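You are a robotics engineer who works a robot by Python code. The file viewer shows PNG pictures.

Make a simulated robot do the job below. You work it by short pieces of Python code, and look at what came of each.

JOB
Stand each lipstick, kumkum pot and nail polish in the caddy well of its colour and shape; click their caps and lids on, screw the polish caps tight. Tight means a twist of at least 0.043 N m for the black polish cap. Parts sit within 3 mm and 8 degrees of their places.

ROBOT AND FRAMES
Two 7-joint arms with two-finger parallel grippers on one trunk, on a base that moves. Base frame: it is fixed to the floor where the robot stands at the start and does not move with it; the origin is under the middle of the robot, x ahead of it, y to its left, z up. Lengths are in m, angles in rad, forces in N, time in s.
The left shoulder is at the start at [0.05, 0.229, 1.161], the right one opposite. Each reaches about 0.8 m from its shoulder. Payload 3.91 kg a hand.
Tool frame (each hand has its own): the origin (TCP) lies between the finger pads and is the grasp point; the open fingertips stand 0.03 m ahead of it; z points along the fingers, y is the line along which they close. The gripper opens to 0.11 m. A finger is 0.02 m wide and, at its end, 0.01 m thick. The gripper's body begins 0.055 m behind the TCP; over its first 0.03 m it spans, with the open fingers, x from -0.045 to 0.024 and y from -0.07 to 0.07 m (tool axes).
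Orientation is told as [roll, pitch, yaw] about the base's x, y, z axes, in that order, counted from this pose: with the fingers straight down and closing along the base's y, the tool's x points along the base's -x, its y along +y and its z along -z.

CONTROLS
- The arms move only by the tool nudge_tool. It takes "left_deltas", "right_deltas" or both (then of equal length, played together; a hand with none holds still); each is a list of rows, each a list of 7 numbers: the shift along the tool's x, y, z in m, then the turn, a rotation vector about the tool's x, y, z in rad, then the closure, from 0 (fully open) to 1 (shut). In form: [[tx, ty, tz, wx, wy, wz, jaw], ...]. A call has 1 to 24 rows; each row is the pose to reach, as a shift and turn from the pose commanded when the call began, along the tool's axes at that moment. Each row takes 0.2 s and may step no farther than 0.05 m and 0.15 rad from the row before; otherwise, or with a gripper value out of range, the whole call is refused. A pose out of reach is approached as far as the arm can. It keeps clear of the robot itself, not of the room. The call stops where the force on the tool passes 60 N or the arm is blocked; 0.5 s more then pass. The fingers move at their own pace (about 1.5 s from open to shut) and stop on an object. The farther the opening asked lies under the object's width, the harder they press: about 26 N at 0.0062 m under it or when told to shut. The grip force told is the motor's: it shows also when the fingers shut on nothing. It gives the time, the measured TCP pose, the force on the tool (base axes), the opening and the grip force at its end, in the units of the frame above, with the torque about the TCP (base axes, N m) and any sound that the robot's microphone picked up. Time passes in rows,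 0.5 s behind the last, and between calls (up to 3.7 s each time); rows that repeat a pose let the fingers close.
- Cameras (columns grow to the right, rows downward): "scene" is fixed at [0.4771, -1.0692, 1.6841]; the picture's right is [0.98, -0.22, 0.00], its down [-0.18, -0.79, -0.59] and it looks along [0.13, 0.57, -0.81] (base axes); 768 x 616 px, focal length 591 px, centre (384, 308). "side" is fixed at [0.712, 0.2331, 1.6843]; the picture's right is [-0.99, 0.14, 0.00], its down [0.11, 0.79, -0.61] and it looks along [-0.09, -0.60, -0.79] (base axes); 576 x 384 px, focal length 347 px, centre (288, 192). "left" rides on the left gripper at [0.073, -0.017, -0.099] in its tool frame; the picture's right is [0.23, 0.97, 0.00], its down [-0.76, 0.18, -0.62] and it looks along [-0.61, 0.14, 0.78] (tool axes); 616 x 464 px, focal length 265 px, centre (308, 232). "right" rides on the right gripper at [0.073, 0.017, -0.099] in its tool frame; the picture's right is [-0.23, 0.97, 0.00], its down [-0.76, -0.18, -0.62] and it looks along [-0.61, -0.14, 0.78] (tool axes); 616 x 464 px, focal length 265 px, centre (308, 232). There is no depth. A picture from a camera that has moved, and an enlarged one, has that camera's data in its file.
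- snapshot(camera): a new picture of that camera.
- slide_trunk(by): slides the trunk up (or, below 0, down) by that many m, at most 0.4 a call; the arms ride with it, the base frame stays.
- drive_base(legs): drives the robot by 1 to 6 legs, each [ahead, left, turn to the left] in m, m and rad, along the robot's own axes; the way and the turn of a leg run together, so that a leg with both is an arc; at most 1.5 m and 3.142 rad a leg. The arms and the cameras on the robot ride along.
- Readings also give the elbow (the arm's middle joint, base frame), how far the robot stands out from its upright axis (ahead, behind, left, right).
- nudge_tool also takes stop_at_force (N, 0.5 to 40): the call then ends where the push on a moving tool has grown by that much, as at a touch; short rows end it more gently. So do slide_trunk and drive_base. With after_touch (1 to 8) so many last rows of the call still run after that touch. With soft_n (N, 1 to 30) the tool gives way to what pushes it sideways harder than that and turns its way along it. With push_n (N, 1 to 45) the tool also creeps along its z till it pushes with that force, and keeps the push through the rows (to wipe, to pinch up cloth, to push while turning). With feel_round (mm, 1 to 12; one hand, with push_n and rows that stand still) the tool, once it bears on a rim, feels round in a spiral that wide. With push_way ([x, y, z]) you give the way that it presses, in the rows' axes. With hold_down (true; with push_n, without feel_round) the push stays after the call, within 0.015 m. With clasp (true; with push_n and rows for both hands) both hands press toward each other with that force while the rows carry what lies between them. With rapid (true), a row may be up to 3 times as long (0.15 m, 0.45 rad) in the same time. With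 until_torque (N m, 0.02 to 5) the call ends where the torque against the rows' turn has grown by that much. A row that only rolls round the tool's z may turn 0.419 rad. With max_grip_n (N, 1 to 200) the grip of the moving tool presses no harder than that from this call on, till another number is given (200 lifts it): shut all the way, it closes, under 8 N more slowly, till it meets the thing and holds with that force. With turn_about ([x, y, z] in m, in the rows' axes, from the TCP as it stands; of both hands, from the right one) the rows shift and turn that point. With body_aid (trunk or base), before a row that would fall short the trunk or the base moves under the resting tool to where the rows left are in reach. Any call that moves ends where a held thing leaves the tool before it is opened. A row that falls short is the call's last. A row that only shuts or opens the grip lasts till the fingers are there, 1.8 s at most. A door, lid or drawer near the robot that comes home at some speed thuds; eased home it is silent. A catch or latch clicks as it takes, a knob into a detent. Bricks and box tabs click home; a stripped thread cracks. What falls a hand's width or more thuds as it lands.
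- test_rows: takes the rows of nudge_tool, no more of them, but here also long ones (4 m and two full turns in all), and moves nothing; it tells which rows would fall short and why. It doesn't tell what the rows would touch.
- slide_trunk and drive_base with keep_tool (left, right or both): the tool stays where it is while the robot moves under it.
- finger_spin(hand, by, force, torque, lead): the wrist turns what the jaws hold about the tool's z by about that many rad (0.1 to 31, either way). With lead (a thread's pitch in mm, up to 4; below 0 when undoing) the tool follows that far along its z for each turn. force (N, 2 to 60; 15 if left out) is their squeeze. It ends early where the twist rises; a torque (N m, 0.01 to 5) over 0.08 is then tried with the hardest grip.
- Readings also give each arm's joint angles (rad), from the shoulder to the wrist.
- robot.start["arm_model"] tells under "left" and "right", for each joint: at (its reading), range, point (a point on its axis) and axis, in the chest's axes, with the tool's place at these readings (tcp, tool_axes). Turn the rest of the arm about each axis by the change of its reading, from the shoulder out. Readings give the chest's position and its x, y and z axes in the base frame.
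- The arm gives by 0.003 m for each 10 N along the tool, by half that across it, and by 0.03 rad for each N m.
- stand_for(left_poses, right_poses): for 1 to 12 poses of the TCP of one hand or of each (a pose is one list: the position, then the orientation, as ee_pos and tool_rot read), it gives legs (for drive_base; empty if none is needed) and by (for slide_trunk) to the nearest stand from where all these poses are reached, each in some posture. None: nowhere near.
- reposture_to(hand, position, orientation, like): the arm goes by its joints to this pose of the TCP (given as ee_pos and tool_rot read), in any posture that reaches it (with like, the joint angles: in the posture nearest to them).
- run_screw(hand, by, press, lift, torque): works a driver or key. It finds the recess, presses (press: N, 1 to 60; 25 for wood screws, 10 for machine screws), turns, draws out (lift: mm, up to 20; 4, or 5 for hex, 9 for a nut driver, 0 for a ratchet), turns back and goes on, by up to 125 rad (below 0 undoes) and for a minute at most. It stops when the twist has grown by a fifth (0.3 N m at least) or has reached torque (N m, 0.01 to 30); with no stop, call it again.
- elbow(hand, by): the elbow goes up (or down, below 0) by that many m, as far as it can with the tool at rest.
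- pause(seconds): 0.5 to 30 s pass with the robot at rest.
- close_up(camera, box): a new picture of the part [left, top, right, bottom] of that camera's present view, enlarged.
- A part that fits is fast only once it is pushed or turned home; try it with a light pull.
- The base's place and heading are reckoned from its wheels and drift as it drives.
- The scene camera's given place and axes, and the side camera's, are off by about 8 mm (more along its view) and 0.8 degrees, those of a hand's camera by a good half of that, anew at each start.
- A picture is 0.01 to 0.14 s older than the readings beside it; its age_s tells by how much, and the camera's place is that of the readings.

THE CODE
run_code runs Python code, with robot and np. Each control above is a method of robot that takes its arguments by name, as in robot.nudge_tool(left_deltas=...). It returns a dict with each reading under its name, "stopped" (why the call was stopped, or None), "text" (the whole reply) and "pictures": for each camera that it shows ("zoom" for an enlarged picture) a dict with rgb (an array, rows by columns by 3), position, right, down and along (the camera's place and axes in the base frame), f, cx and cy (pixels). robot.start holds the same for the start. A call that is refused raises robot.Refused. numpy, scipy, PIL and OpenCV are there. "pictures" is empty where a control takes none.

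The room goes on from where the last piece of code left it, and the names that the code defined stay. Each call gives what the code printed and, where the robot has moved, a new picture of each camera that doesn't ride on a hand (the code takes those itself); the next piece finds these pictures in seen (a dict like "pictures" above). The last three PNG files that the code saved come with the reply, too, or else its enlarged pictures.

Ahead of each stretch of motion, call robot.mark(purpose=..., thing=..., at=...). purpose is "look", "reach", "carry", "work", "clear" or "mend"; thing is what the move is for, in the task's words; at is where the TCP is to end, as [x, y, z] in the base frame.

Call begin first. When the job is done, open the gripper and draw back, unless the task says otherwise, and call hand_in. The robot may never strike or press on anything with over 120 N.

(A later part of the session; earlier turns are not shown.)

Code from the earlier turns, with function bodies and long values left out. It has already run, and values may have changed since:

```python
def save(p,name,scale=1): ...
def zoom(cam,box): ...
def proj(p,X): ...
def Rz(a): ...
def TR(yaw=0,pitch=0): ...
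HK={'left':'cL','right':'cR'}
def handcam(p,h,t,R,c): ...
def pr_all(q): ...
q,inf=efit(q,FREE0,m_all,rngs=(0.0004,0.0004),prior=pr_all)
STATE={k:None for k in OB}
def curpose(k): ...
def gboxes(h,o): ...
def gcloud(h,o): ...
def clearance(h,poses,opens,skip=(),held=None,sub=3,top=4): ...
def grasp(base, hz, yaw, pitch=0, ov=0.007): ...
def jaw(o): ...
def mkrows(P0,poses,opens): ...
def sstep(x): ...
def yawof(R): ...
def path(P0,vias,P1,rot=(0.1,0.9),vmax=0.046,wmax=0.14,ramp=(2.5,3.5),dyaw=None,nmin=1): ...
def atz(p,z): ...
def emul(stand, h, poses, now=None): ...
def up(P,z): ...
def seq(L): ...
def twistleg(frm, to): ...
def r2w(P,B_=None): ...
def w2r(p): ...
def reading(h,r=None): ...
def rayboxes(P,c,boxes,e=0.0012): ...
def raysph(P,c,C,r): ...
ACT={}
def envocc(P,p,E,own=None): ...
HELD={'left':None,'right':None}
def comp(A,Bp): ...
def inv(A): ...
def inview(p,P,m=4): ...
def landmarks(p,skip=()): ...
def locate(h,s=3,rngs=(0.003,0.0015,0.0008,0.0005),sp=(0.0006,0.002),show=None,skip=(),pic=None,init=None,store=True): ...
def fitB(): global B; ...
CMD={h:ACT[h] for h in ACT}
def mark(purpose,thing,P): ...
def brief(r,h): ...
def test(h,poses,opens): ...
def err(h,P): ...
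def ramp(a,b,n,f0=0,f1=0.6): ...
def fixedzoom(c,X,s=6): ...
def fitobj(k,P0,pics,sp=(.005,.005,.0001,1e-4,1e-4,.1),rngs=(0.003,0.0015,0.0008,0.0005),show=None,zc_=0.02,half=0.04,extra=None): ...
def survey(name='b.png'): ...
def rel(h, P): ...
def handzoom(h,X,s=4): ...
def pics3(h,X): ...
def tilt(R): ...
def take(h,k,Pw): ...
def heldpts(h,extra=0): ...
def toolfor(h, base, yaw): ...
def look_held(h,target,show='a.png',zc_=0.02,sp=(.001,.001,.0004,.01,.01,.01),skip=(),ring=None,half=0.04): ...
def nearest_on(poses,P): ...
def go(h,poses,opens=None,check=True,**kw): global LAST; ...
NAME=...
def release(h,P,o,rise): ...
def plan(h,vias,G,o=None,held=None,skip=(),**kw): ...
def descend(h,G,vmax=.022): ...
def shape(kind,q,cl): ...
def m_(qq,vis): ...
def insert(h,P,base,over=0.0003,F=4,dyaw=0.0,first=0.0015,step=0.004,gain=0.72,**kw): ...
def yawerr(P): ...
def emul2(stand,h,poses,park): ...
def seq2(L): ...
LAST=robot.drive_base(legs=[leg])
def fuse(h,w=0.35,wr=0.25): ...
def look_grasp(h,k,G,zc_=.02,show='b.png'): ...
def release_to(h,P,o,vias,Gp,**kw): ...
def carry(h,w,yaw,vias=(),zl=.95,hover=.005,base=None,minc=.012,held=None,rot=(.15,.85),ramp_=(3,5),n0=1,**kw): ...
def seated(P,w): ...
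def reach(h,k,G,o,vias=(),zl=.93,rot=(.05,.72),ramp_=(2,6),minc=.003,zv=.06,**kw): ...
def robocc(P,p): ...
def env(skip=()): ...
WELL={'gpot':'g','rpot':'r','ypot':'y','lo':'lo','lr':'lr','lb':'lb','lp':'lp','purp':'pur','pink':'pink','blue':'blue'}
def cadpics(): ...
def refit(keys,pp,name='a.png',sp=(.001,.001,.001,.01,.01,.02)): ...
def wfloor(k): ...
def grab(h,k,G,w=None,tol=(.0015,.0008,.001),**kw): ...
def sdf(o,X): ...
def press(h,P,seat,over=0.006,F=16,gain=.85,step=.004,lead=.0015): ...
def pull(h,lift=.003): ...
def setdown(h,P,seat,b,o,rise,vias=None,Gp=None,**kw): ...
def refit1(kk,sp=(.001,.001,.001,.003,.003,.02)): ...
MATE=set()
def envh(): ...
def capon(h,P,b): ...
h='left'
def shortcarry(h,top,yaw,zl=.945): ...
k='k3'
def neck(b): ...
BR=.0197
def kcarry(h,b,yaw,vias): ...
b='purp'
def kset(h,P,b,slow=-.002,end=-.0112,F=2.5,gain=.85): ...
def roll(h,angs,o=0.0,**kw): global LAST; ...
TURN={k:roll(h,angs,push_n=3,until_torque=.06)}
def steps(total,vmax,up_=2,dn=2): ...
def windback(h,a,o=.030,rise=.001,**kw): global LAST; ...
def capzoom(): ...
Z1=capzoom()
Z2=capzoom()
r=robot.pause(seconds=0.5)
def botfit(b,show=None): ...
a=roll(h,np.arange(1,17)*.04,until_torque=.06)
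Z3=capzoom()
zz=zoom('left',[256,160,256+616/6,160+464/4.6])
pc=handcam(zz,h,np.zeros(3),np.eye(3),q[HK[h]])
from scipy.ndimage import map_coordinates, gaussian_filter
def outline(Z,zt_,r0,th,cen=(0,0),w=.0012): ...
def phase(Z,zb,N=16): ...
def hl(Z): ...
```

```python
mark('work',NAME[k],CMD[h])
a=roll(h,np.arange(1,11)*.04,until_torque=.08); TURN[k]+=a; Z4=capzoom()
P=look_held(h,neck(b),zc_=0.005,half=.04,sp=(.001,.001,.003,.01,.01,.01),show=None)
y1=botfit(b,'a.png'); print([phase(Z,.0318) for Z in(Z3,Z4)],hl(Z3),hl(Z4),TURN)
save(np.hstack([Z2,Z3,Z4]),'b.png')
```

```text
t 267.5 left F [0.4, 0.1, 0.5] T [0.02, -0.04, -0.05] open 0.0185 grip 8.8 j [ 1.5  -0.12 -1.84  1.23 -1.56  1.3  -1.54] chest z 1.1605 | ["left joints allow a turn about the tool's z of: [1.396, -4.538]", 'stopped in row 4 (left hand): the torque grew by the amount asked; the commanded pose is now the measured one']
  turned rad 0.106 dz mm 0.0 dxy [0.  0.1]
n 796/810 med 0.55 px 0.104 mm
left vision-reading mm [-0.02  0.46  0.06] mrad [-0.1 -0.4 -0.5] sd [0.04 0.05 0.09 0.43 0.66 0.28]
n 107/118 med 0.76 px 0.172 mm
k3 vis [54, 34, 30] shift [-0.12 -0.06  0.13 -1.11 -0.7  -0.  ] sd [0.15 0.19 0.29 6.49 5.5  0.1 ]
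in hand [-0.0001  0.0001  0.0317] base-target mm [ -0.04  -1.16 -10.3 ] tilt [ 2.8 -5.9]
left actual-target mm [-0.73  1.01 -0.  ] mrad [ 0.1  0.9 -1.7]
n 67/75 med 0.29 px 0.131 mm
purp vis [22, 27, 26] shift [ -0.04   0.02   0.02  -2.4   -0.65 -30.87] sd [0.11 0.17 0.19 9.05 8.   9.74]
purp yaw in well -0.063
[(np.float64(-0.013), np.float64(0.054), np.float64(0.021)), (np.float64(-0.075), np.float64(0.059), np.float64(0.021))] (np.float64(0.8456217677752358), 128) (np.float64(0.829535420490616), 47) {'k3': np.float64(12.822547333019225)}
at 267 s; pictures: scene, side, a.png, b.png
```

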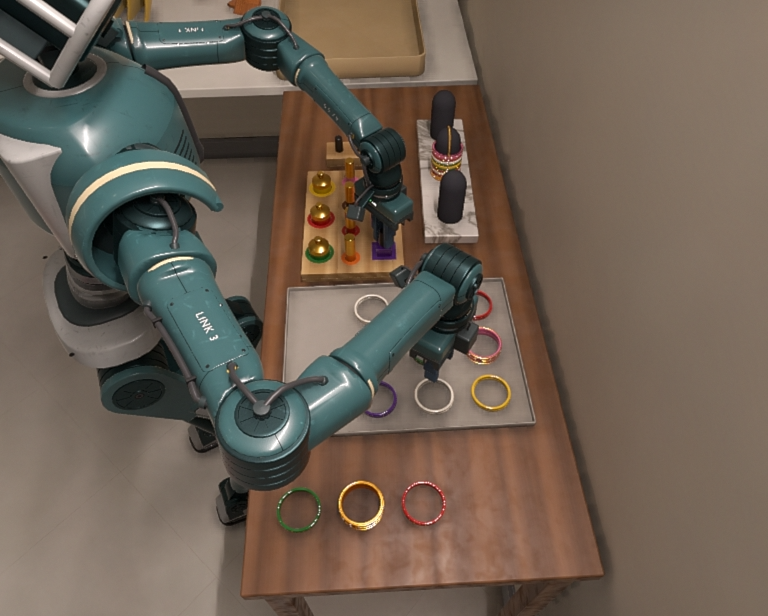

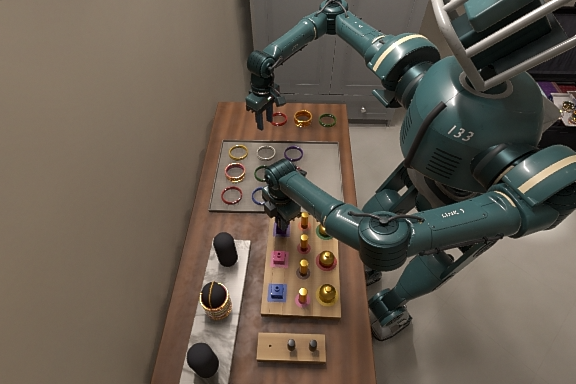

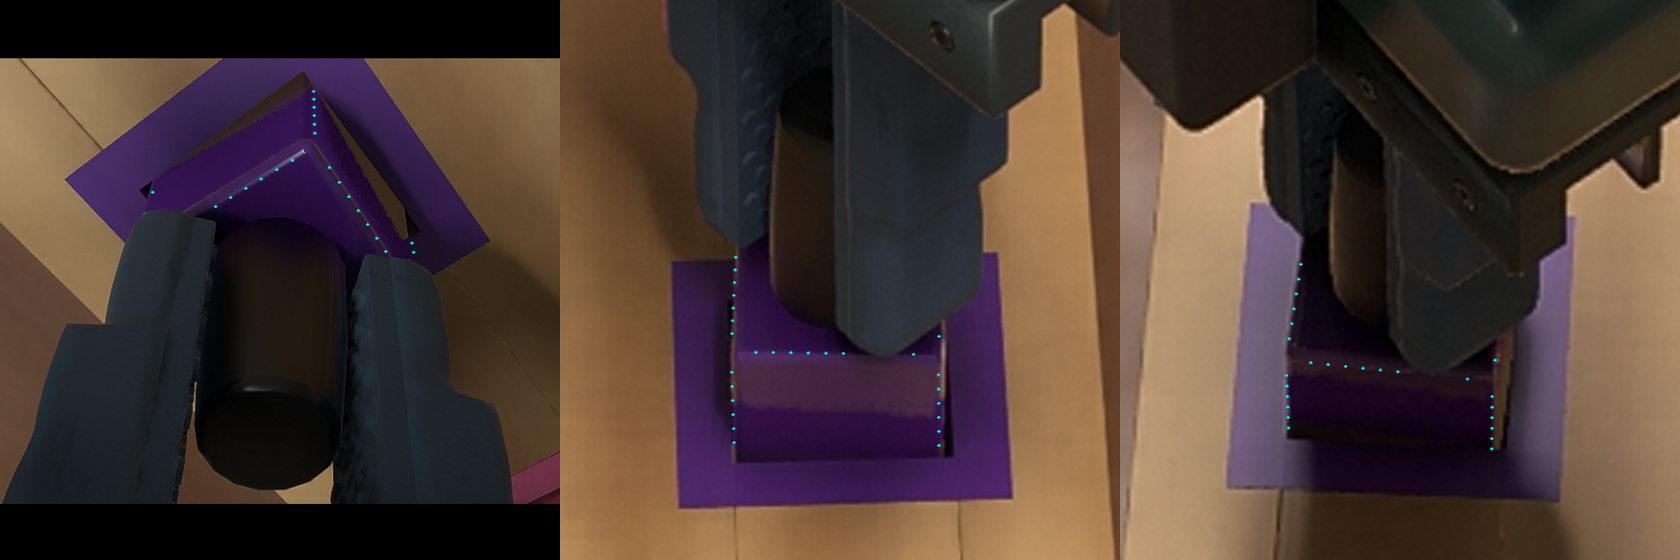

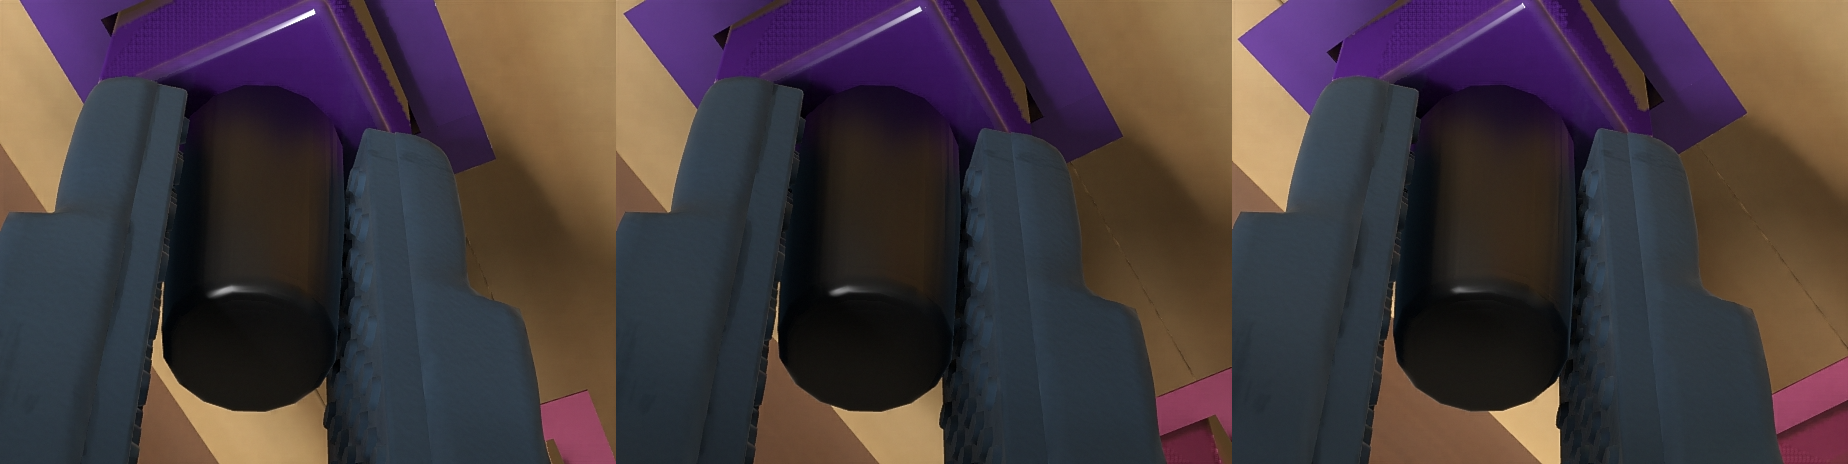

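```python
release(h,(P[0],np.eye(3)),.036,.042)
k='k2'; G=grasp(curpose(k)[0],.005,160)
ps,op,c=plan(h,[CMD[h][0]+[0,0,.02],atz(G[0],.93),atz(G[0],G[0][2]+.05)],G,.036,rot=(.03,.85),ramp=(2,5),vmax=.048,wmax=.147)
assert c[0][0]>.003 and len(ps)<=24
mark('reach',NAME[k],G); go(h,ps,op)
STATE[k]=look_grasp(h,k,G)
X=neck('purp'); pp=[fixedzoom('S',X),fixedzoom('D',X)]
STATE['k3']=fitobj('k3',curpose('k3'),pp,sp=(.001,.001,.001,.01,.01,.02),rngs=(.001,.0006,.0004),zc_=.01,show='a.png')
STATE['purp']=fitobj('purp',curpose('purp'),pp,sp=(.001,.001,.001,.01,.01,.05),rngs=(.001,.0006,.0004),zc_=.03,show='c.png')
print((curpose('k3')[0]-neck('purp'))*1000,(curpose('purp')[0]-wfloor(WELL['purp']))*1000,tilt(curpose('purp')[1]),tilt(curpose('k3')[1]))
```

```text
t 269.0 left F [0.3, -0.3, -0.1] T [-0.02, 0.01, 0.01] open 0.0361 grip 0.1 j [ 1.57 -0.1  -1.79  1.27 -1.51  1.36 -1.53] chest z 1.1605 | ["left joints allow a turn about the tool's z of: [1.396, -4.538]"]
  reading-target mm [ 0.1  2.1 -0.1] mrad [ 0.1  0.  -0. ]
20 [(0.0049, 'rack', 'tip1', 20.0), (0.008, 'k2', 'tip1', 20.0), (0.0134, 'k3', 'tip1', 0.0), (0.0258, 'k1', 'fing1', 18.7), (0.0306, 'capB', 'tip1', 11.7)]
t 273.4 left F [-0.1, 0.3, -0.4] T [0.01, -0.03, 0.01] open 0.0361 grip 0.1 j [ 1.5   0.56 -1.89  1.31 -1.53  1.21 -0.04] chest z 1.1603 | ["left joints allow a turn about the tool's z of: [2.967, -2.967]"]
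  reading-target mm [-0.6  0.4 -1.6] mrad [-4.2  2.9  3. ]
n 397/402 med 0.62 px 0.107 mm
left vision-reading mm [-0.71 -0.1   1.21] mrad [-0.2 -0.2 -0.2] sd [0.09 0.06 0.11 0.89 0.87 0.7 ]
left actual-target mm [-1.37  0.17 -0.93] mrad [-3.9  3.3  2.6]
n 100/109 med 0.80 px 0.135 mm
k2 vis [77, 32, 0] shift [-0.02 -0.09 -0.02  0.03  0.06  0.  ] sd [0.11 0.07 0.09 0.98 0.99 0.1 ]
n 153/156 med 0.35 px 0.134 mm
k3 vis [78, 78] shift [ 0.1  -0.04 -0.19 -0.21  1.36 -0.  ] sd [0.12 0.2  0.22 8.12 6.57 0.1 ]
n 97/98 med 0.46 px 0.188 mm
purp vis [49, 49] shift [-0.01 -0.51  0.72  0.28  0.72 -1.59] sd [0.13 0.31 0.35 9.77 8.53 9.62]
[  0.0937  -0.7324 -11.2252] [0.2427 0.0935 0.8288] [-12.6  -5.6] [-0.2  1.4]
at 273 s; pictures: scene, side, b.png, a.png, c.png
```

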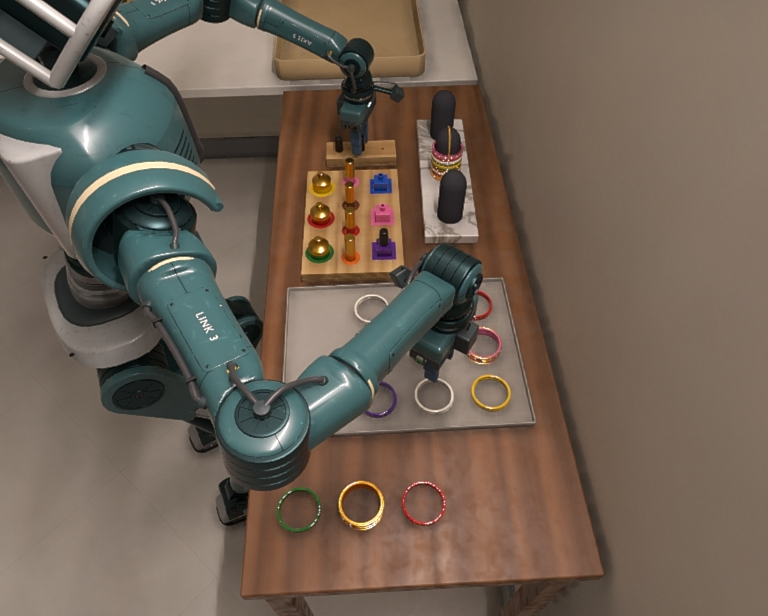

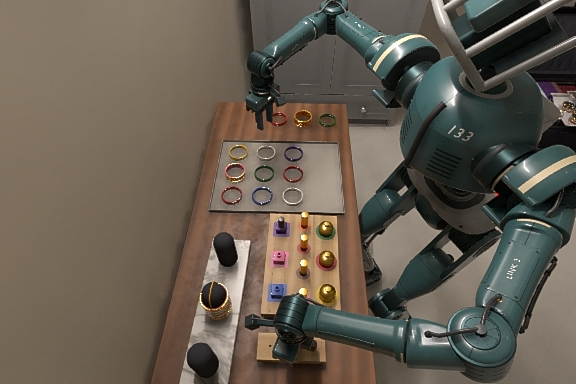

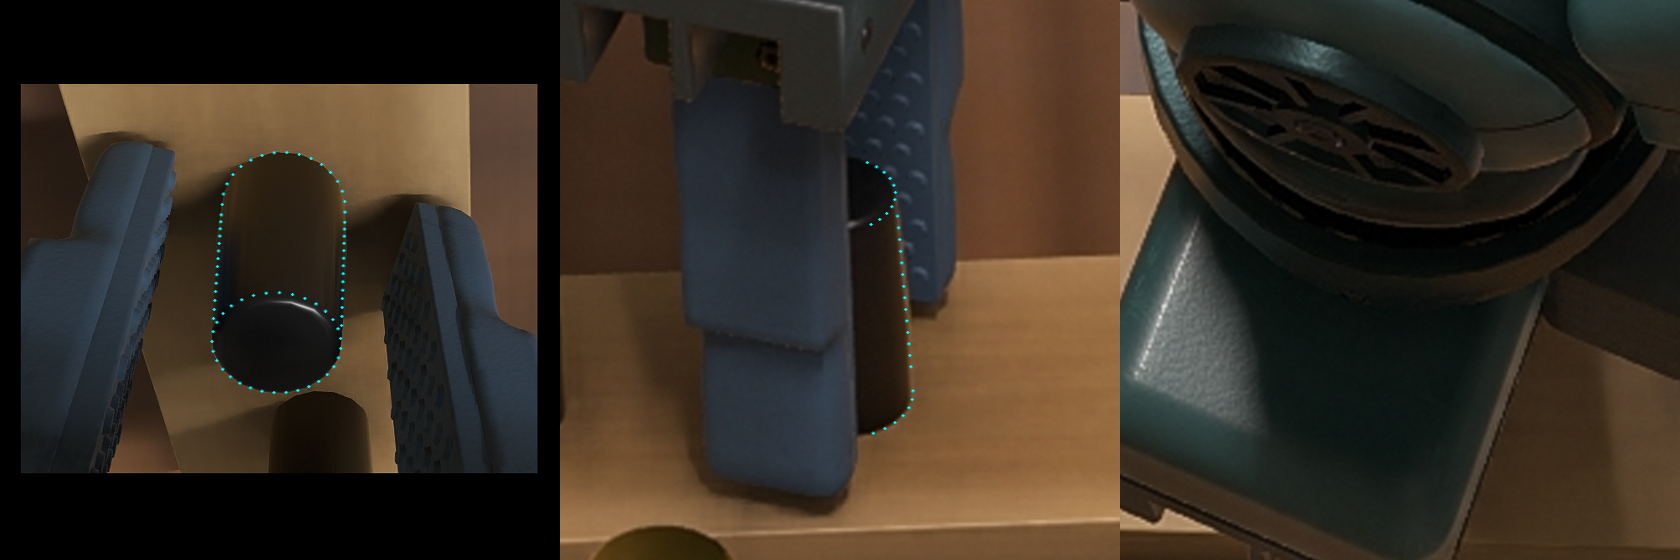

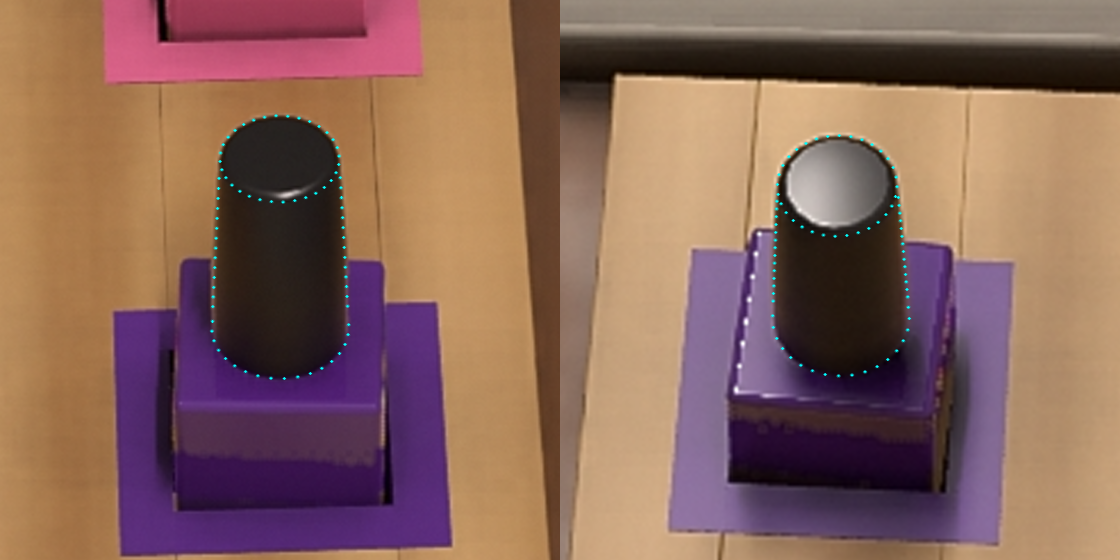

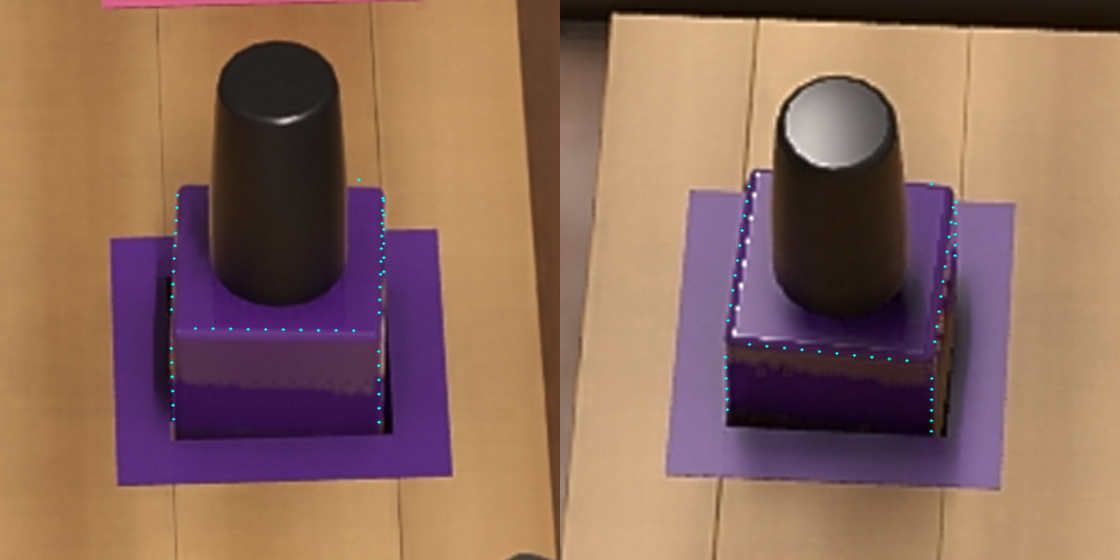

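```python
STATE['purp']=(atz(curpose('k3')[0],.796),Rz(np.arctan2(STATE['purp'][1][1,0],STATE['purp'][1][0,0])))
def kcarry2(h,b,yaw,ztop=.945):
    k=HELD[h][0]; Hv=toolfor(h,neck(b)+[0,0,BR+.003],yaw); C0=CMD[h]
    y0=np.degrees(yawof(C0[1])-yawof(TR(0,0)))%360
    ps=path(C0,[C0[0]+[0,0,.02],C0[0]+[0,0,.045],atz(C0[0],ztop),atz(Hv[0],ztop),atz(Hv[0],Hv[0][2]+.015)],Hv,rot=(.0,.96),ramp=(3,4),vmax=.048,wmax=.147,dyaw=np.radians(yaw-y0))
    far=[p for p in ps if p[0][2]>C0[0][2]+.03]
    c=clearance(h,far,.019,held=heldpts(h,extra=BR),skip=('table',),top=5); print(len(ps),c); print([((p[0]-C0[0])*1000).round(1).tolist() for p in ps[:5]])
    assert c[0][0]>.001 and min(x[0] for x in c if x[1] not in(b,'rack'))>.012 and len(ps)<=24
    mark('carry',NAME[k],up(Hv,-BR-.0085)); go(h,ps,0)
    P=look_held(h,neck(b),zc_=0.0,half=.045)
    pp=pics3(h,neck(b)); STATE[b]=fitobj(b,curpose(b),pp,sp=(.001,.001,.0002,.002,.002,.02),rngs=(.0008,.0005,.0004),show='b.png',zc_=.04)
    print((P[0]-neck(b))*1000); return P
G=grasp(curpose(k)[0],.005,160)
grab(h,k,G,w=.0203,tol=(.0005,.0008,.0015),max_grip_n=12)
b='pink'; MATE.add(b)
P=kcarry2(h,b,300)
```

```text
t 274.8 left F [-0.1, 0.5, 0.5] T [0.01, -0.01, -0.04] open 0.0186 grip 10.2 j [ 1.5   0.55 -1.89  1.3  -1.53  1.22 -0.04] chest z 1.1603 | ["left joints allow a turn about the tool's z of: [2.967, -2.967]"]
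  reading-target mm [-1.4  0.7 -0. ] mrad [-4.2  2.9  3. ]
21 [(0.0026, 'pink', 'held', 18.0), (0.0208, 'rack', 'held', 0.0), (0.0318, 'k1', 'held', 0.0), (0.0346, 'caddy', 'held', 18.0), (0.0395, 'capB', 'held', 8.3)]
[[0.0, 0.0, 5.2], [0.0, -0.0, 19.3], [0.0, 0.0, 39.6], [0.0, -0.0, 60.9], [-0.0, -1.6, 80.0]]
t 279.4 left F [-0.5, 0.2, -0.6] T [0.0, -0.03, 0.02] open 0.0181 grip 12.9 j [ 1.66  0.09 -1.94  1.35 -1.4   1.24  2.86] chest z 1.1601 | ["left joints allow a turn about the tool's z of: [5.76, -0.175]"]
  reading-target mm [-0.3  0.4 -0.1] mrad [4.1 0.7 2.7]
n 723/747 med 0.43 px 0.081 mm
left vision-reading mm [-0.88 -0.03 -0.03] mrad [-1.1 -1.4 -1.7] sd [0.06 0.07 0.07 0.78 0.71 0.28]
n 108/121 med 0.57 px 0.153 mm
k2 vis [49, 40, 32] shift [-0.07 -0.03 -0.52 -4.26 -1.37 -0.  ] sd [0.15 0.16 0.19 5.8  5.64 0.1 ]
in hand [ 0.0002 -0.0001  0.0324] base-target mm [-0.45  0.72 22.46] tilt [-2.4 -1.3]
left actual-target mm [-0.37  0.69  0.28] mrad [1.9 0.  0.4]
n 268/272 med 0.52 px 0.166 mm
pink vis [82, 112, 78] shift [-0.06  0.04 -0.02 -0.19  0.42  2.35] sd [0.06 0.07 0.11 1.94 1.89 6.32]
[-0.389   0.6764 22.4807]
at 279 s; pictures: scene, side, a.png, b.png
```

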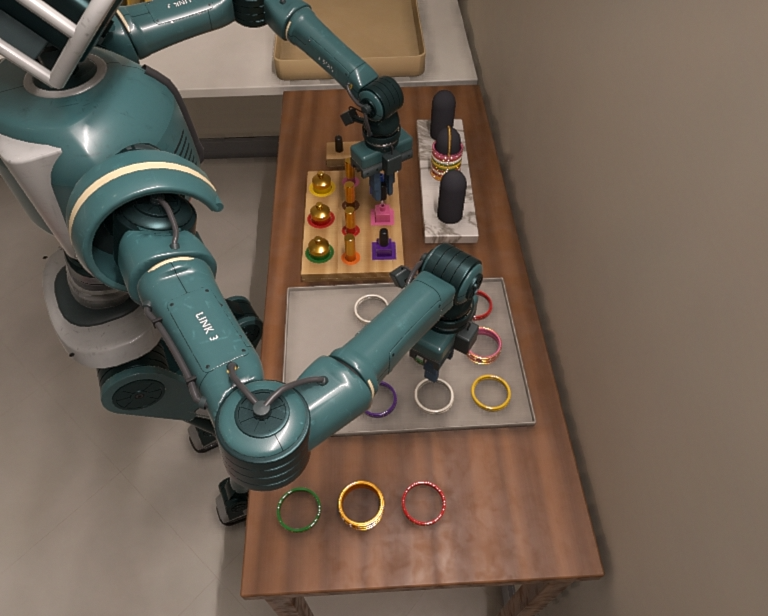

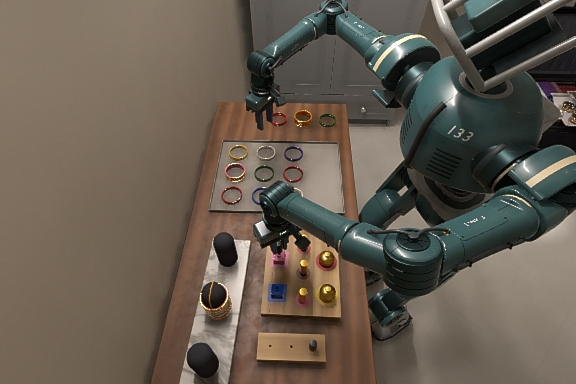

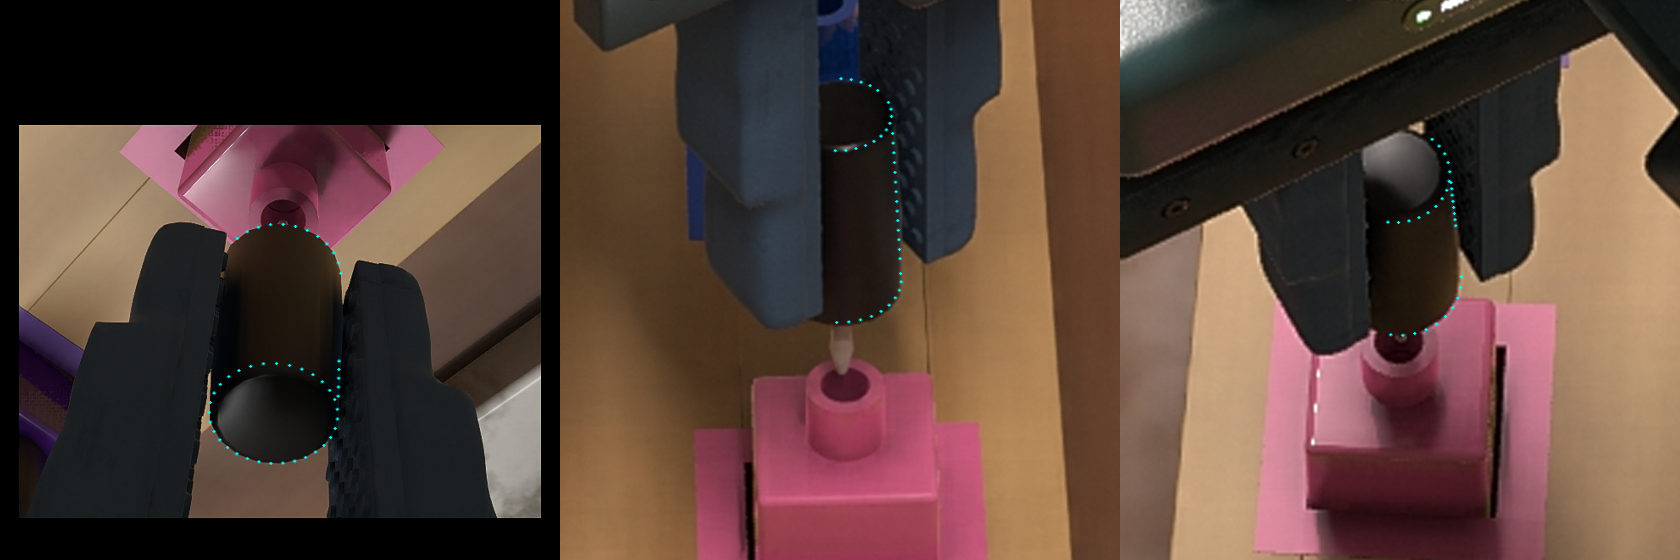

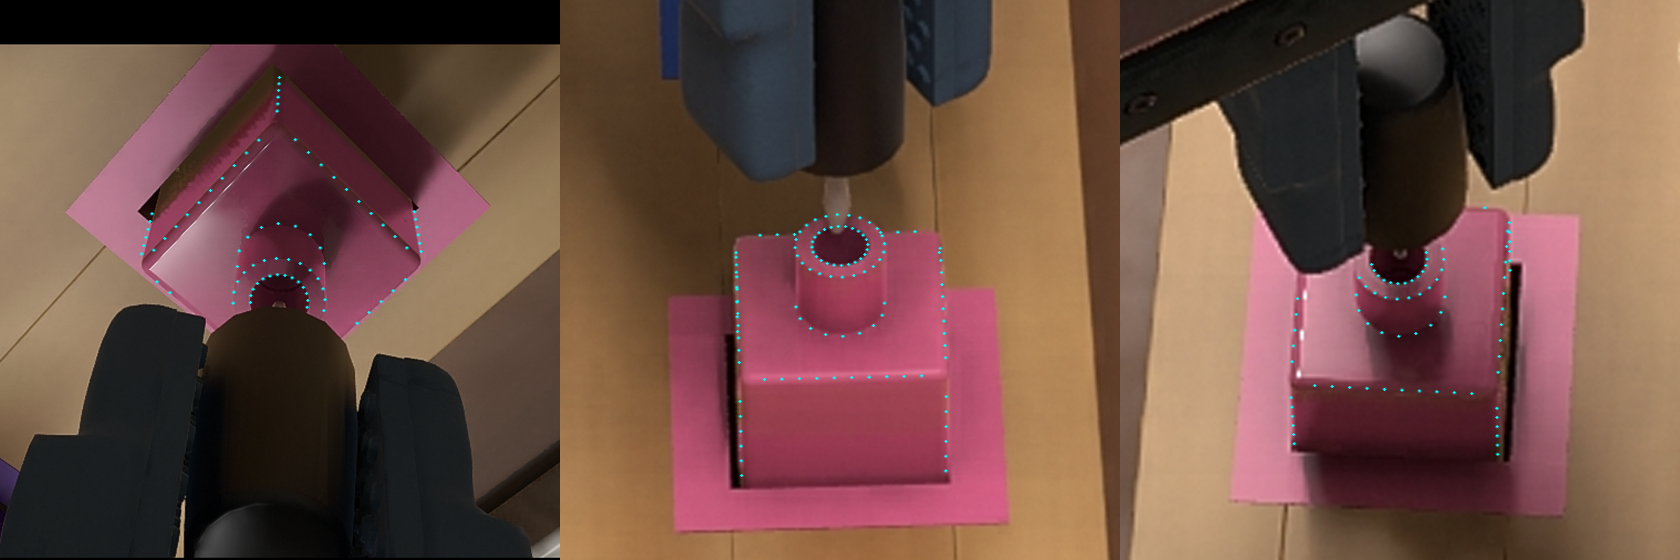

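```python
kset(h,P,b,slow=-.0035,end=-.009)
P=look_held(h,neck(b),zc_=0.005,half=.04,sp=(.001,.001,.001,.01,.01,.01),show='b.png')
d=P[0]-neck(b); assert abs(d[2]+.0055)<.001 and np.linalg.norm(d[:2])<.001
mark('work',NAME[k],up(CMD[h],-.005))
TURN[k]=roll(h,steps(5.7,.33,2,1),push_n=3,until_torque=.06)
P=look_held(h,neck(b),zc_=0.005,half=.04,sp=(.001,.001,.001,.01,.01,.01))
```

```text
t 282.1 left F [-0.2, 0.0, 0.7] T [0.01, 0.0, 0.02] open 0.0181 grip 12.5 j [ 1.63  0.07 -1.99  1.33 -1.41  1.18  2.86] chest z 1.16 | ["left joints allow a turn about the tool's z of: [5.76, -0.175]", "stopped in row 11 (left hand): the force on the tool changed by as much as was asked; the commanded pose now lies on the row's line, as far along as the tool got"]
  reading-target mm [-0.9  0.9  4. ] mrad [ 1.8  1.  -0.3]
n 547/566 med 0.46 px 0.078 mm
left vision-reading mm [-0.42  0.44  0.1 ] mrad [-0.7 -0.6  0.2] sd [0.04 0.05 0.07 0.76 0.75 0.3 ]
n 104/122 med 0.63 px 0.146 mm
k2 vis [52, 40, 30] shift [ 0.09 -0.16 -0.34 -0.65  0.55 -0.  ] sd [0.14 0.14 0.19 5.67 5.74 0.1 ]
in hand [ 0.     -0.0001  0.0327] base-target mm [-0.57  0.53 -5.34] tilt [-4.2 -1.3]
left actual-target mm [-0.98  1.31 -0.17] mrad [ 0.7 -0.5 -0.7]
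t 286.4 left F [0.7, -0.3, -0.6] T [0.01, 0.02, 0.0] open 0.0181 grip 12.3 j [ 1.52  0.11 -1.83  1.32 -1.56  1.29 -2.84] chest z 1.16 | ["left joints allow a turn about the tool's z of: [0.175, -5.76]"]
  turned rad 5.702 dz mm -2.5 dxy [ 0.8 -0.6]
n 565/589 med 0.55 px 0.092 mm
left vision-reading mm [-0.82  0.72  0.17] mrad [-0.7  0.2  3.1] sd [0.04 0.05 0.05 0.63 0.82 0.29]
n 77/94 med 0.41 px 0.101 mm
k2 vis [51, 25, 18] shift [-0.23  0.13  0.35  0.62 -3.39  0.  ] sd [0.16 0.15 0.25 5.89 7.19 0.1 ]
in hand [ 0.0003 -0.0001  0.0324] base-target mm [-1.12 -0.09 -7.19] tilt [-9.5 -4.7]
left actual-target mm [-1.19  0.75  0.13] mrad [-3.9  3.4  0.9]
at 286 s; pictures: scene, side, b.png, a.png
```

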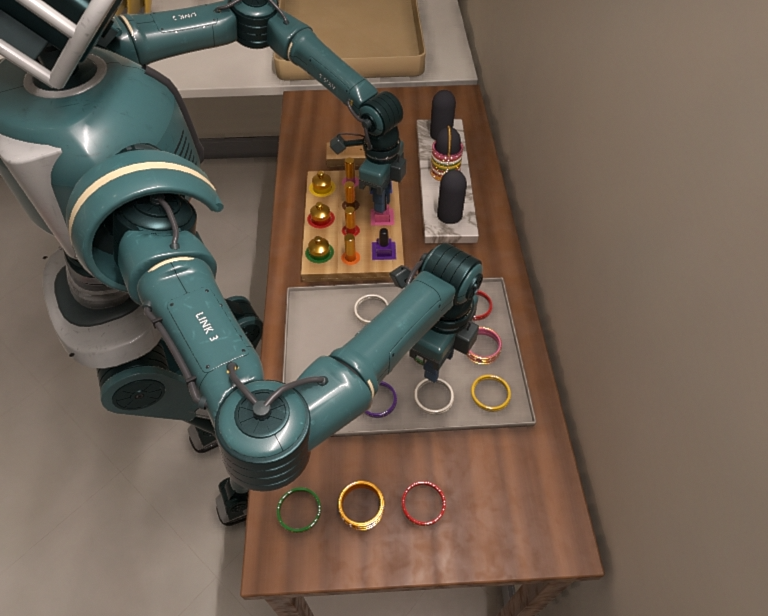

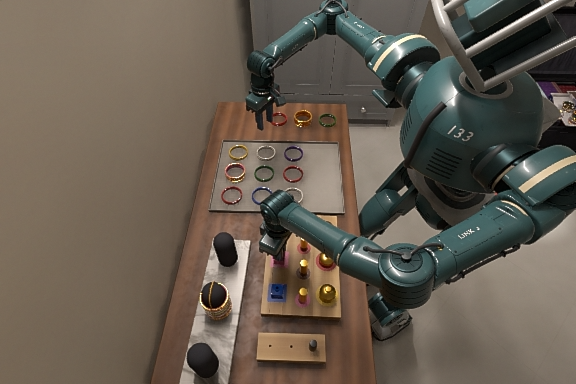

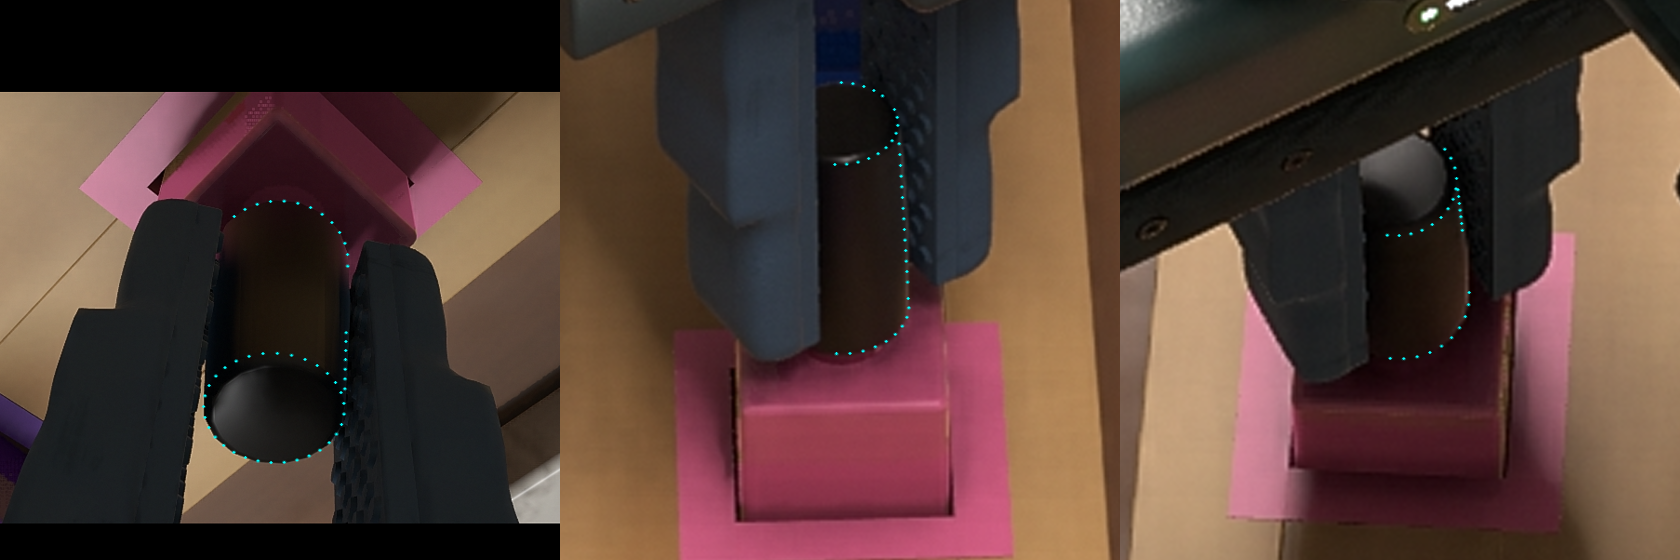

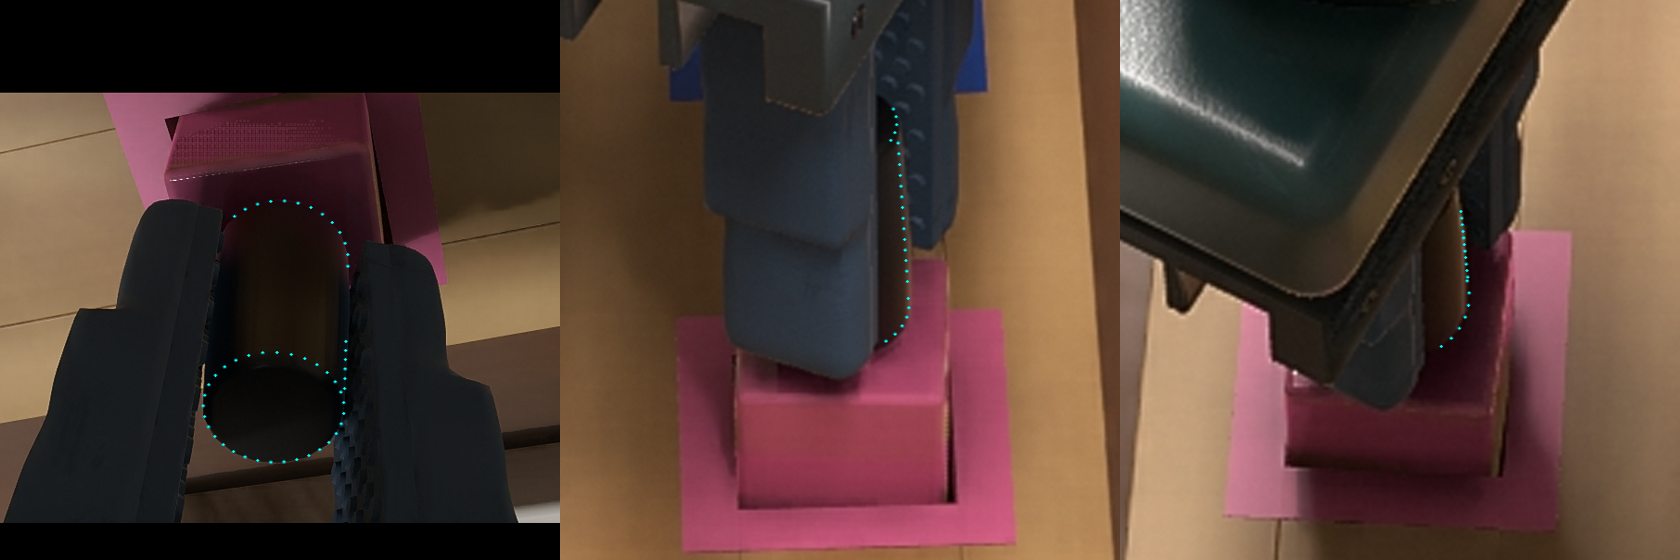

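```python
def kfinish(h,k,b):
    mark('work',NAME[k],up(CMD[h],-.003))
    windback(h,4.4,rise=.001)
    TURN[k]+=roll(h,steps(4.4,.33,1,1),push_n=3,until_torque=.06)
    if LAST['stopped']: return None
    windback(h,4.0,rise=.001); Za=capzoom()
    TURN[k]+=roll(h,np.cumsum(np.r_[.17,[.33]*4,.3,.22,.14,[.07]*16]),push_n=3,until_torque=.08); print(TURN); return Za
Za=kfinish(h,k,b); Zb=capzoom()
P=look_held(h,neck(b),zc_=0.005,half=.04,sp=(.001,.001,.003,.01,.01,.01))
y1=botfit(b,'b.png'); print([phase(Z,HELD[h][1][0][2]) for Z in(Za,Zb) if Z is not None])
```

```text
t 290.7 left F [0.3, 0.0, -0.1] T [-0.03, 0.01, -0.02] open 0.0187 grip 9.5 j [ 1.53  0.11 -1.86  1.32 -1.54  1.28  1.56] chest z 1.1584 | ["left joints allow a turn about the tool's z of: [4.538, -1.396]"]
t 294.3 left F [-1.6, -0.3, 3.9] T [-0.01, 0.08, -0.02] open 0.0184 grip 12.9 j [ 1.5   0.11 -1.82  1.32 -1.58  1.31 -2.84] chest z 1.1585 | ["left joints allow a turn about the tool's z of: [0.175, -5.76]"]
  turned rad 4.405 dz mm -1.4 dxy [-0.7 -0.1]
t 298.9 left F [0.8, 0.4, 0.5] T [0.03, -0.02, 0.0] open 0.0189 grip 9.9 j [ 1.49  0.11 -1.8   1.32 -1.6   1.32  1.16] chest z 1.1619 | ["left joints allow a turn about the tool's z of: [4.014, -1.745]"]
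t 304.2 left F [0.8, 0.6, 0.2] T [0.0, -0.02, -0.02] open 0.0186 grip 12.0 j [ 1.48  0.11 -1.81  1.32 -1.6   1.31 -1.47] chest z 1.1619 | ["left joints allow a turn about the tool's z of: [1.396, -4.538]", 'stopped in row 16 (left hand): the torque grew by the amount asked; the commanded pose is now the measured one']
  turned rad 2.632 dz mm -2.3 dxy [ 0.5 -0.9]
{'k3': np.float64(12.822547333019225), 'k2': np.float64(12.739558856460043)}
n 638/652 med 0.51 px 0.089 mm
left vision-reading mm [-0.62  0.5  -0.04] mrad [0.3 0.6 0. ] sd [0.04 0.05 0.09 0.67 0.75 0.31]
n 110/128 med 0.70 px 0.138 mm
k2 vis [57, 40, 31] shift [-0.23 -0.03  0.08 -0.72  3.79  0.  ] sd [0.13 0.21 0.29 6.39 5.25 0.1 ]
in hand [0.0005 0.0001 0.0323] base-target mm [ -0.85  -0.26 -10.34] tilt [ 4.3 -7.8]
left actual-target mm [-0.89  0.77 -1.41] mrad [ 2.3  0.3 -1. ]
n 78/81 med 0.66 px 0.226 mm
pink vis [24, 33, 24] shift [ -0.79   0.16   0.07  -3.63   1.13 -56.9 ] sd [0.12 0.15 0.19 8.3  8.23 8.61]
pink yaw in well -0.062
[(np.float64(-0.185), np.float64(0.018), np.float64(0.027)), (np.float64(0.007), np.float64(0.057), np.float64(0.022))]
at 304 s; pictures: scene, side, a.png, b.png
```

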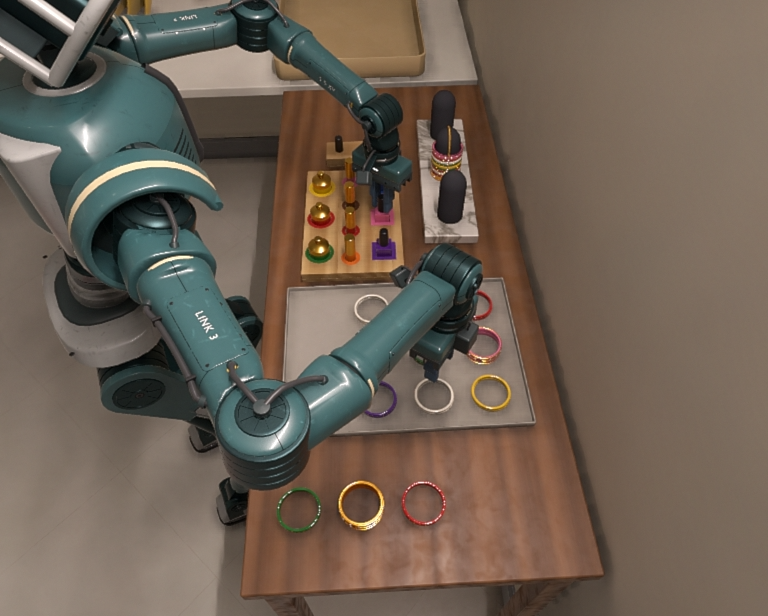

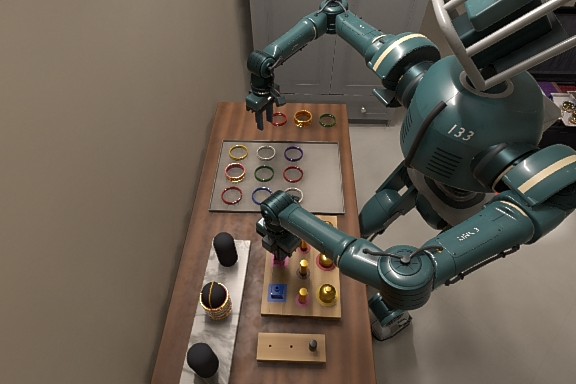

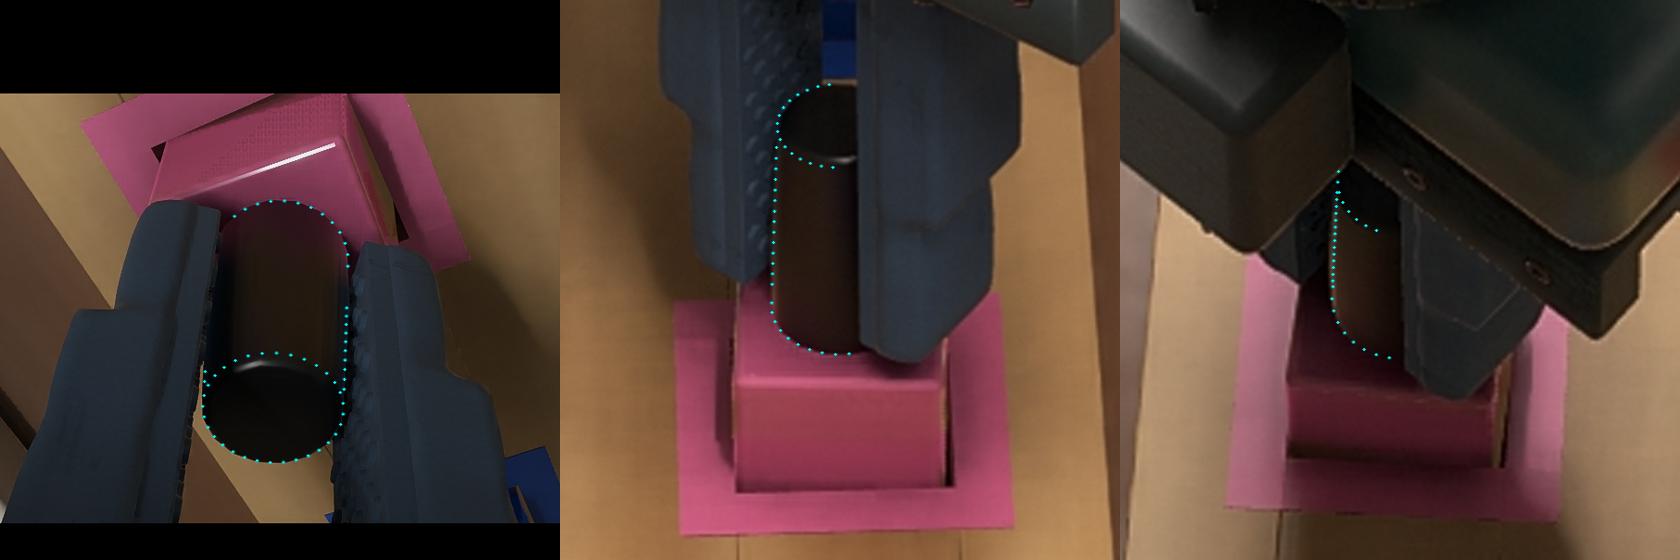

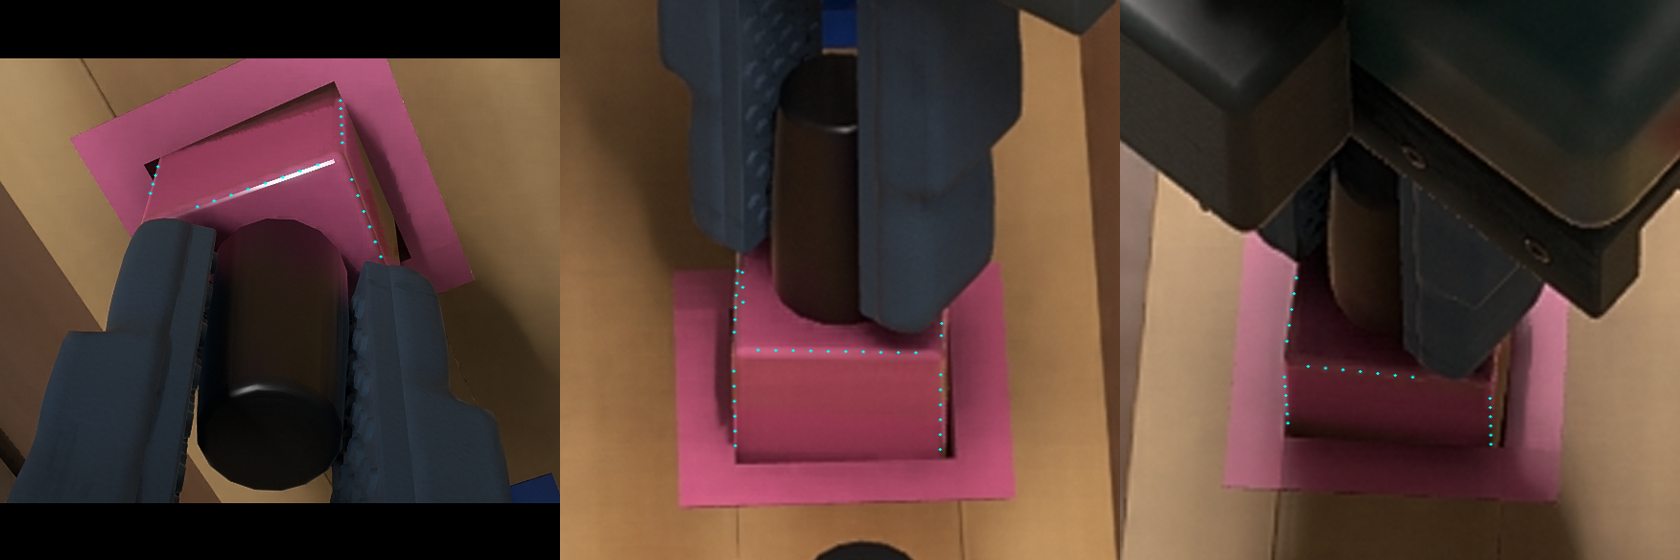

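```python
CMD[h]=(ACT[h][0]-[-.0009,.0008,.0001],ACT[h][1])
release(h,(P[0],np.eye(3)),.036,.042)
k='k1'; G=grasp(curpose(k)[0],.005,165)
ps,op,c=plan(h,[CMD[h][0]+[0,0,.025],atz(G[0],.94),atz(G[0],G[0][2]+.05)],G,.036,rot=(.03,.88),ramp=(2,5),vmax=.048,wmax=.147)
assert c[0][0]>.003 and c[2][0]>.01 and len(ps)<=24
mark('reach',NAME[k],G); go(h,ps,op)
STATE[k]=look_grasp(h,k,G)
X=neck('pink'); pp=[fixedzoom('S',X),fixedzoom('D',X)]
STATE['k2']=fitobj('k2',curpose('k2'),pp,sp=(.001,.001,.001,.01,.01,.02),rngs=(.001,.0006,.0004),zc_=.01,show='a.png')
print((curpose('k2')[0]-wfloor(WELL['pink']))*1000,(curpose('k3')[0]-wfloor(WELL['purp']))*1000,tilt(curpose('k2')[1]))
```

```text
t 305.7 left F [0.1, 0.7, 0.4] T [0.0, 0.0, -0.02] open 0.0356 grip 0.1 j [ 1.55  0.13 -1.76  1.36 -1.55  1.38 -1.46] chest z 1.1619 | ["left joints allow a turn about the tool's z of: [1.396, -4.538]"]
  reading-target mm [-1.1  1.3 -0.4] mrad [-1.4 -1.5  0.8]
18 [(0.0049, 'rack', 'tip1', 18.0), (0.008, 'k1', 'tip1', 18.0), (0.0139, 'k2', 'tip1', 0.0), (0.0309, 'table', 'tip1', 18.0), (0.0328, 'capA', 'tip1', 2.3)]
t 309.7 left F [1.0, 0.1, 0.3] T [0.0, -0.02, -0.01] open 0.0356 grip 0.0 j [ 1.48  0.72 -1.85  1.55 -1.64  1.23  0.15] chest z 1.1618 | ["left joints allow a turn about the tool's z of: [3.142, -2.793]"]
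  reading-target mm [-0.9 -0.2 -0.4] mrad [1.8 4.  2.8]
n 286/293 med 0.57 px 0.090 mm
left vision-reading mm [-0.68 -0.11  0.54] mrad [ 0.9 -0.9  0.6] sd [0.1  0.06 0.13 1.01 1.17 0.74]
left actual-target mm [-1.34  0.21 -0.41] mrad [3.4 3.2 3.4]
n 100/109 med 0.88 px 0.151 mm
k1 vis [78, 31, 0] shift [-0.01 -0.09 -0.02  0.01  0.07 -0.  ] sd [0.11 0.07 0.09 0.98 0.99 0.1 ]
n 147/156 med 0.37 px 0.149 mm
k2 vis [78, 78] shift [ 0.04 -0.02 -0.04 -1.35  1.83 -0.  ] sd [0.12 0.21 0.22 8.03 6.33 0.1 ]
[-0.1189  0.0611 36.2226] [ 0.0751 -0.0515 36.1991] [-1.3  1.8]
at 310 s; pictures: scene, side, b.png, a.png
```

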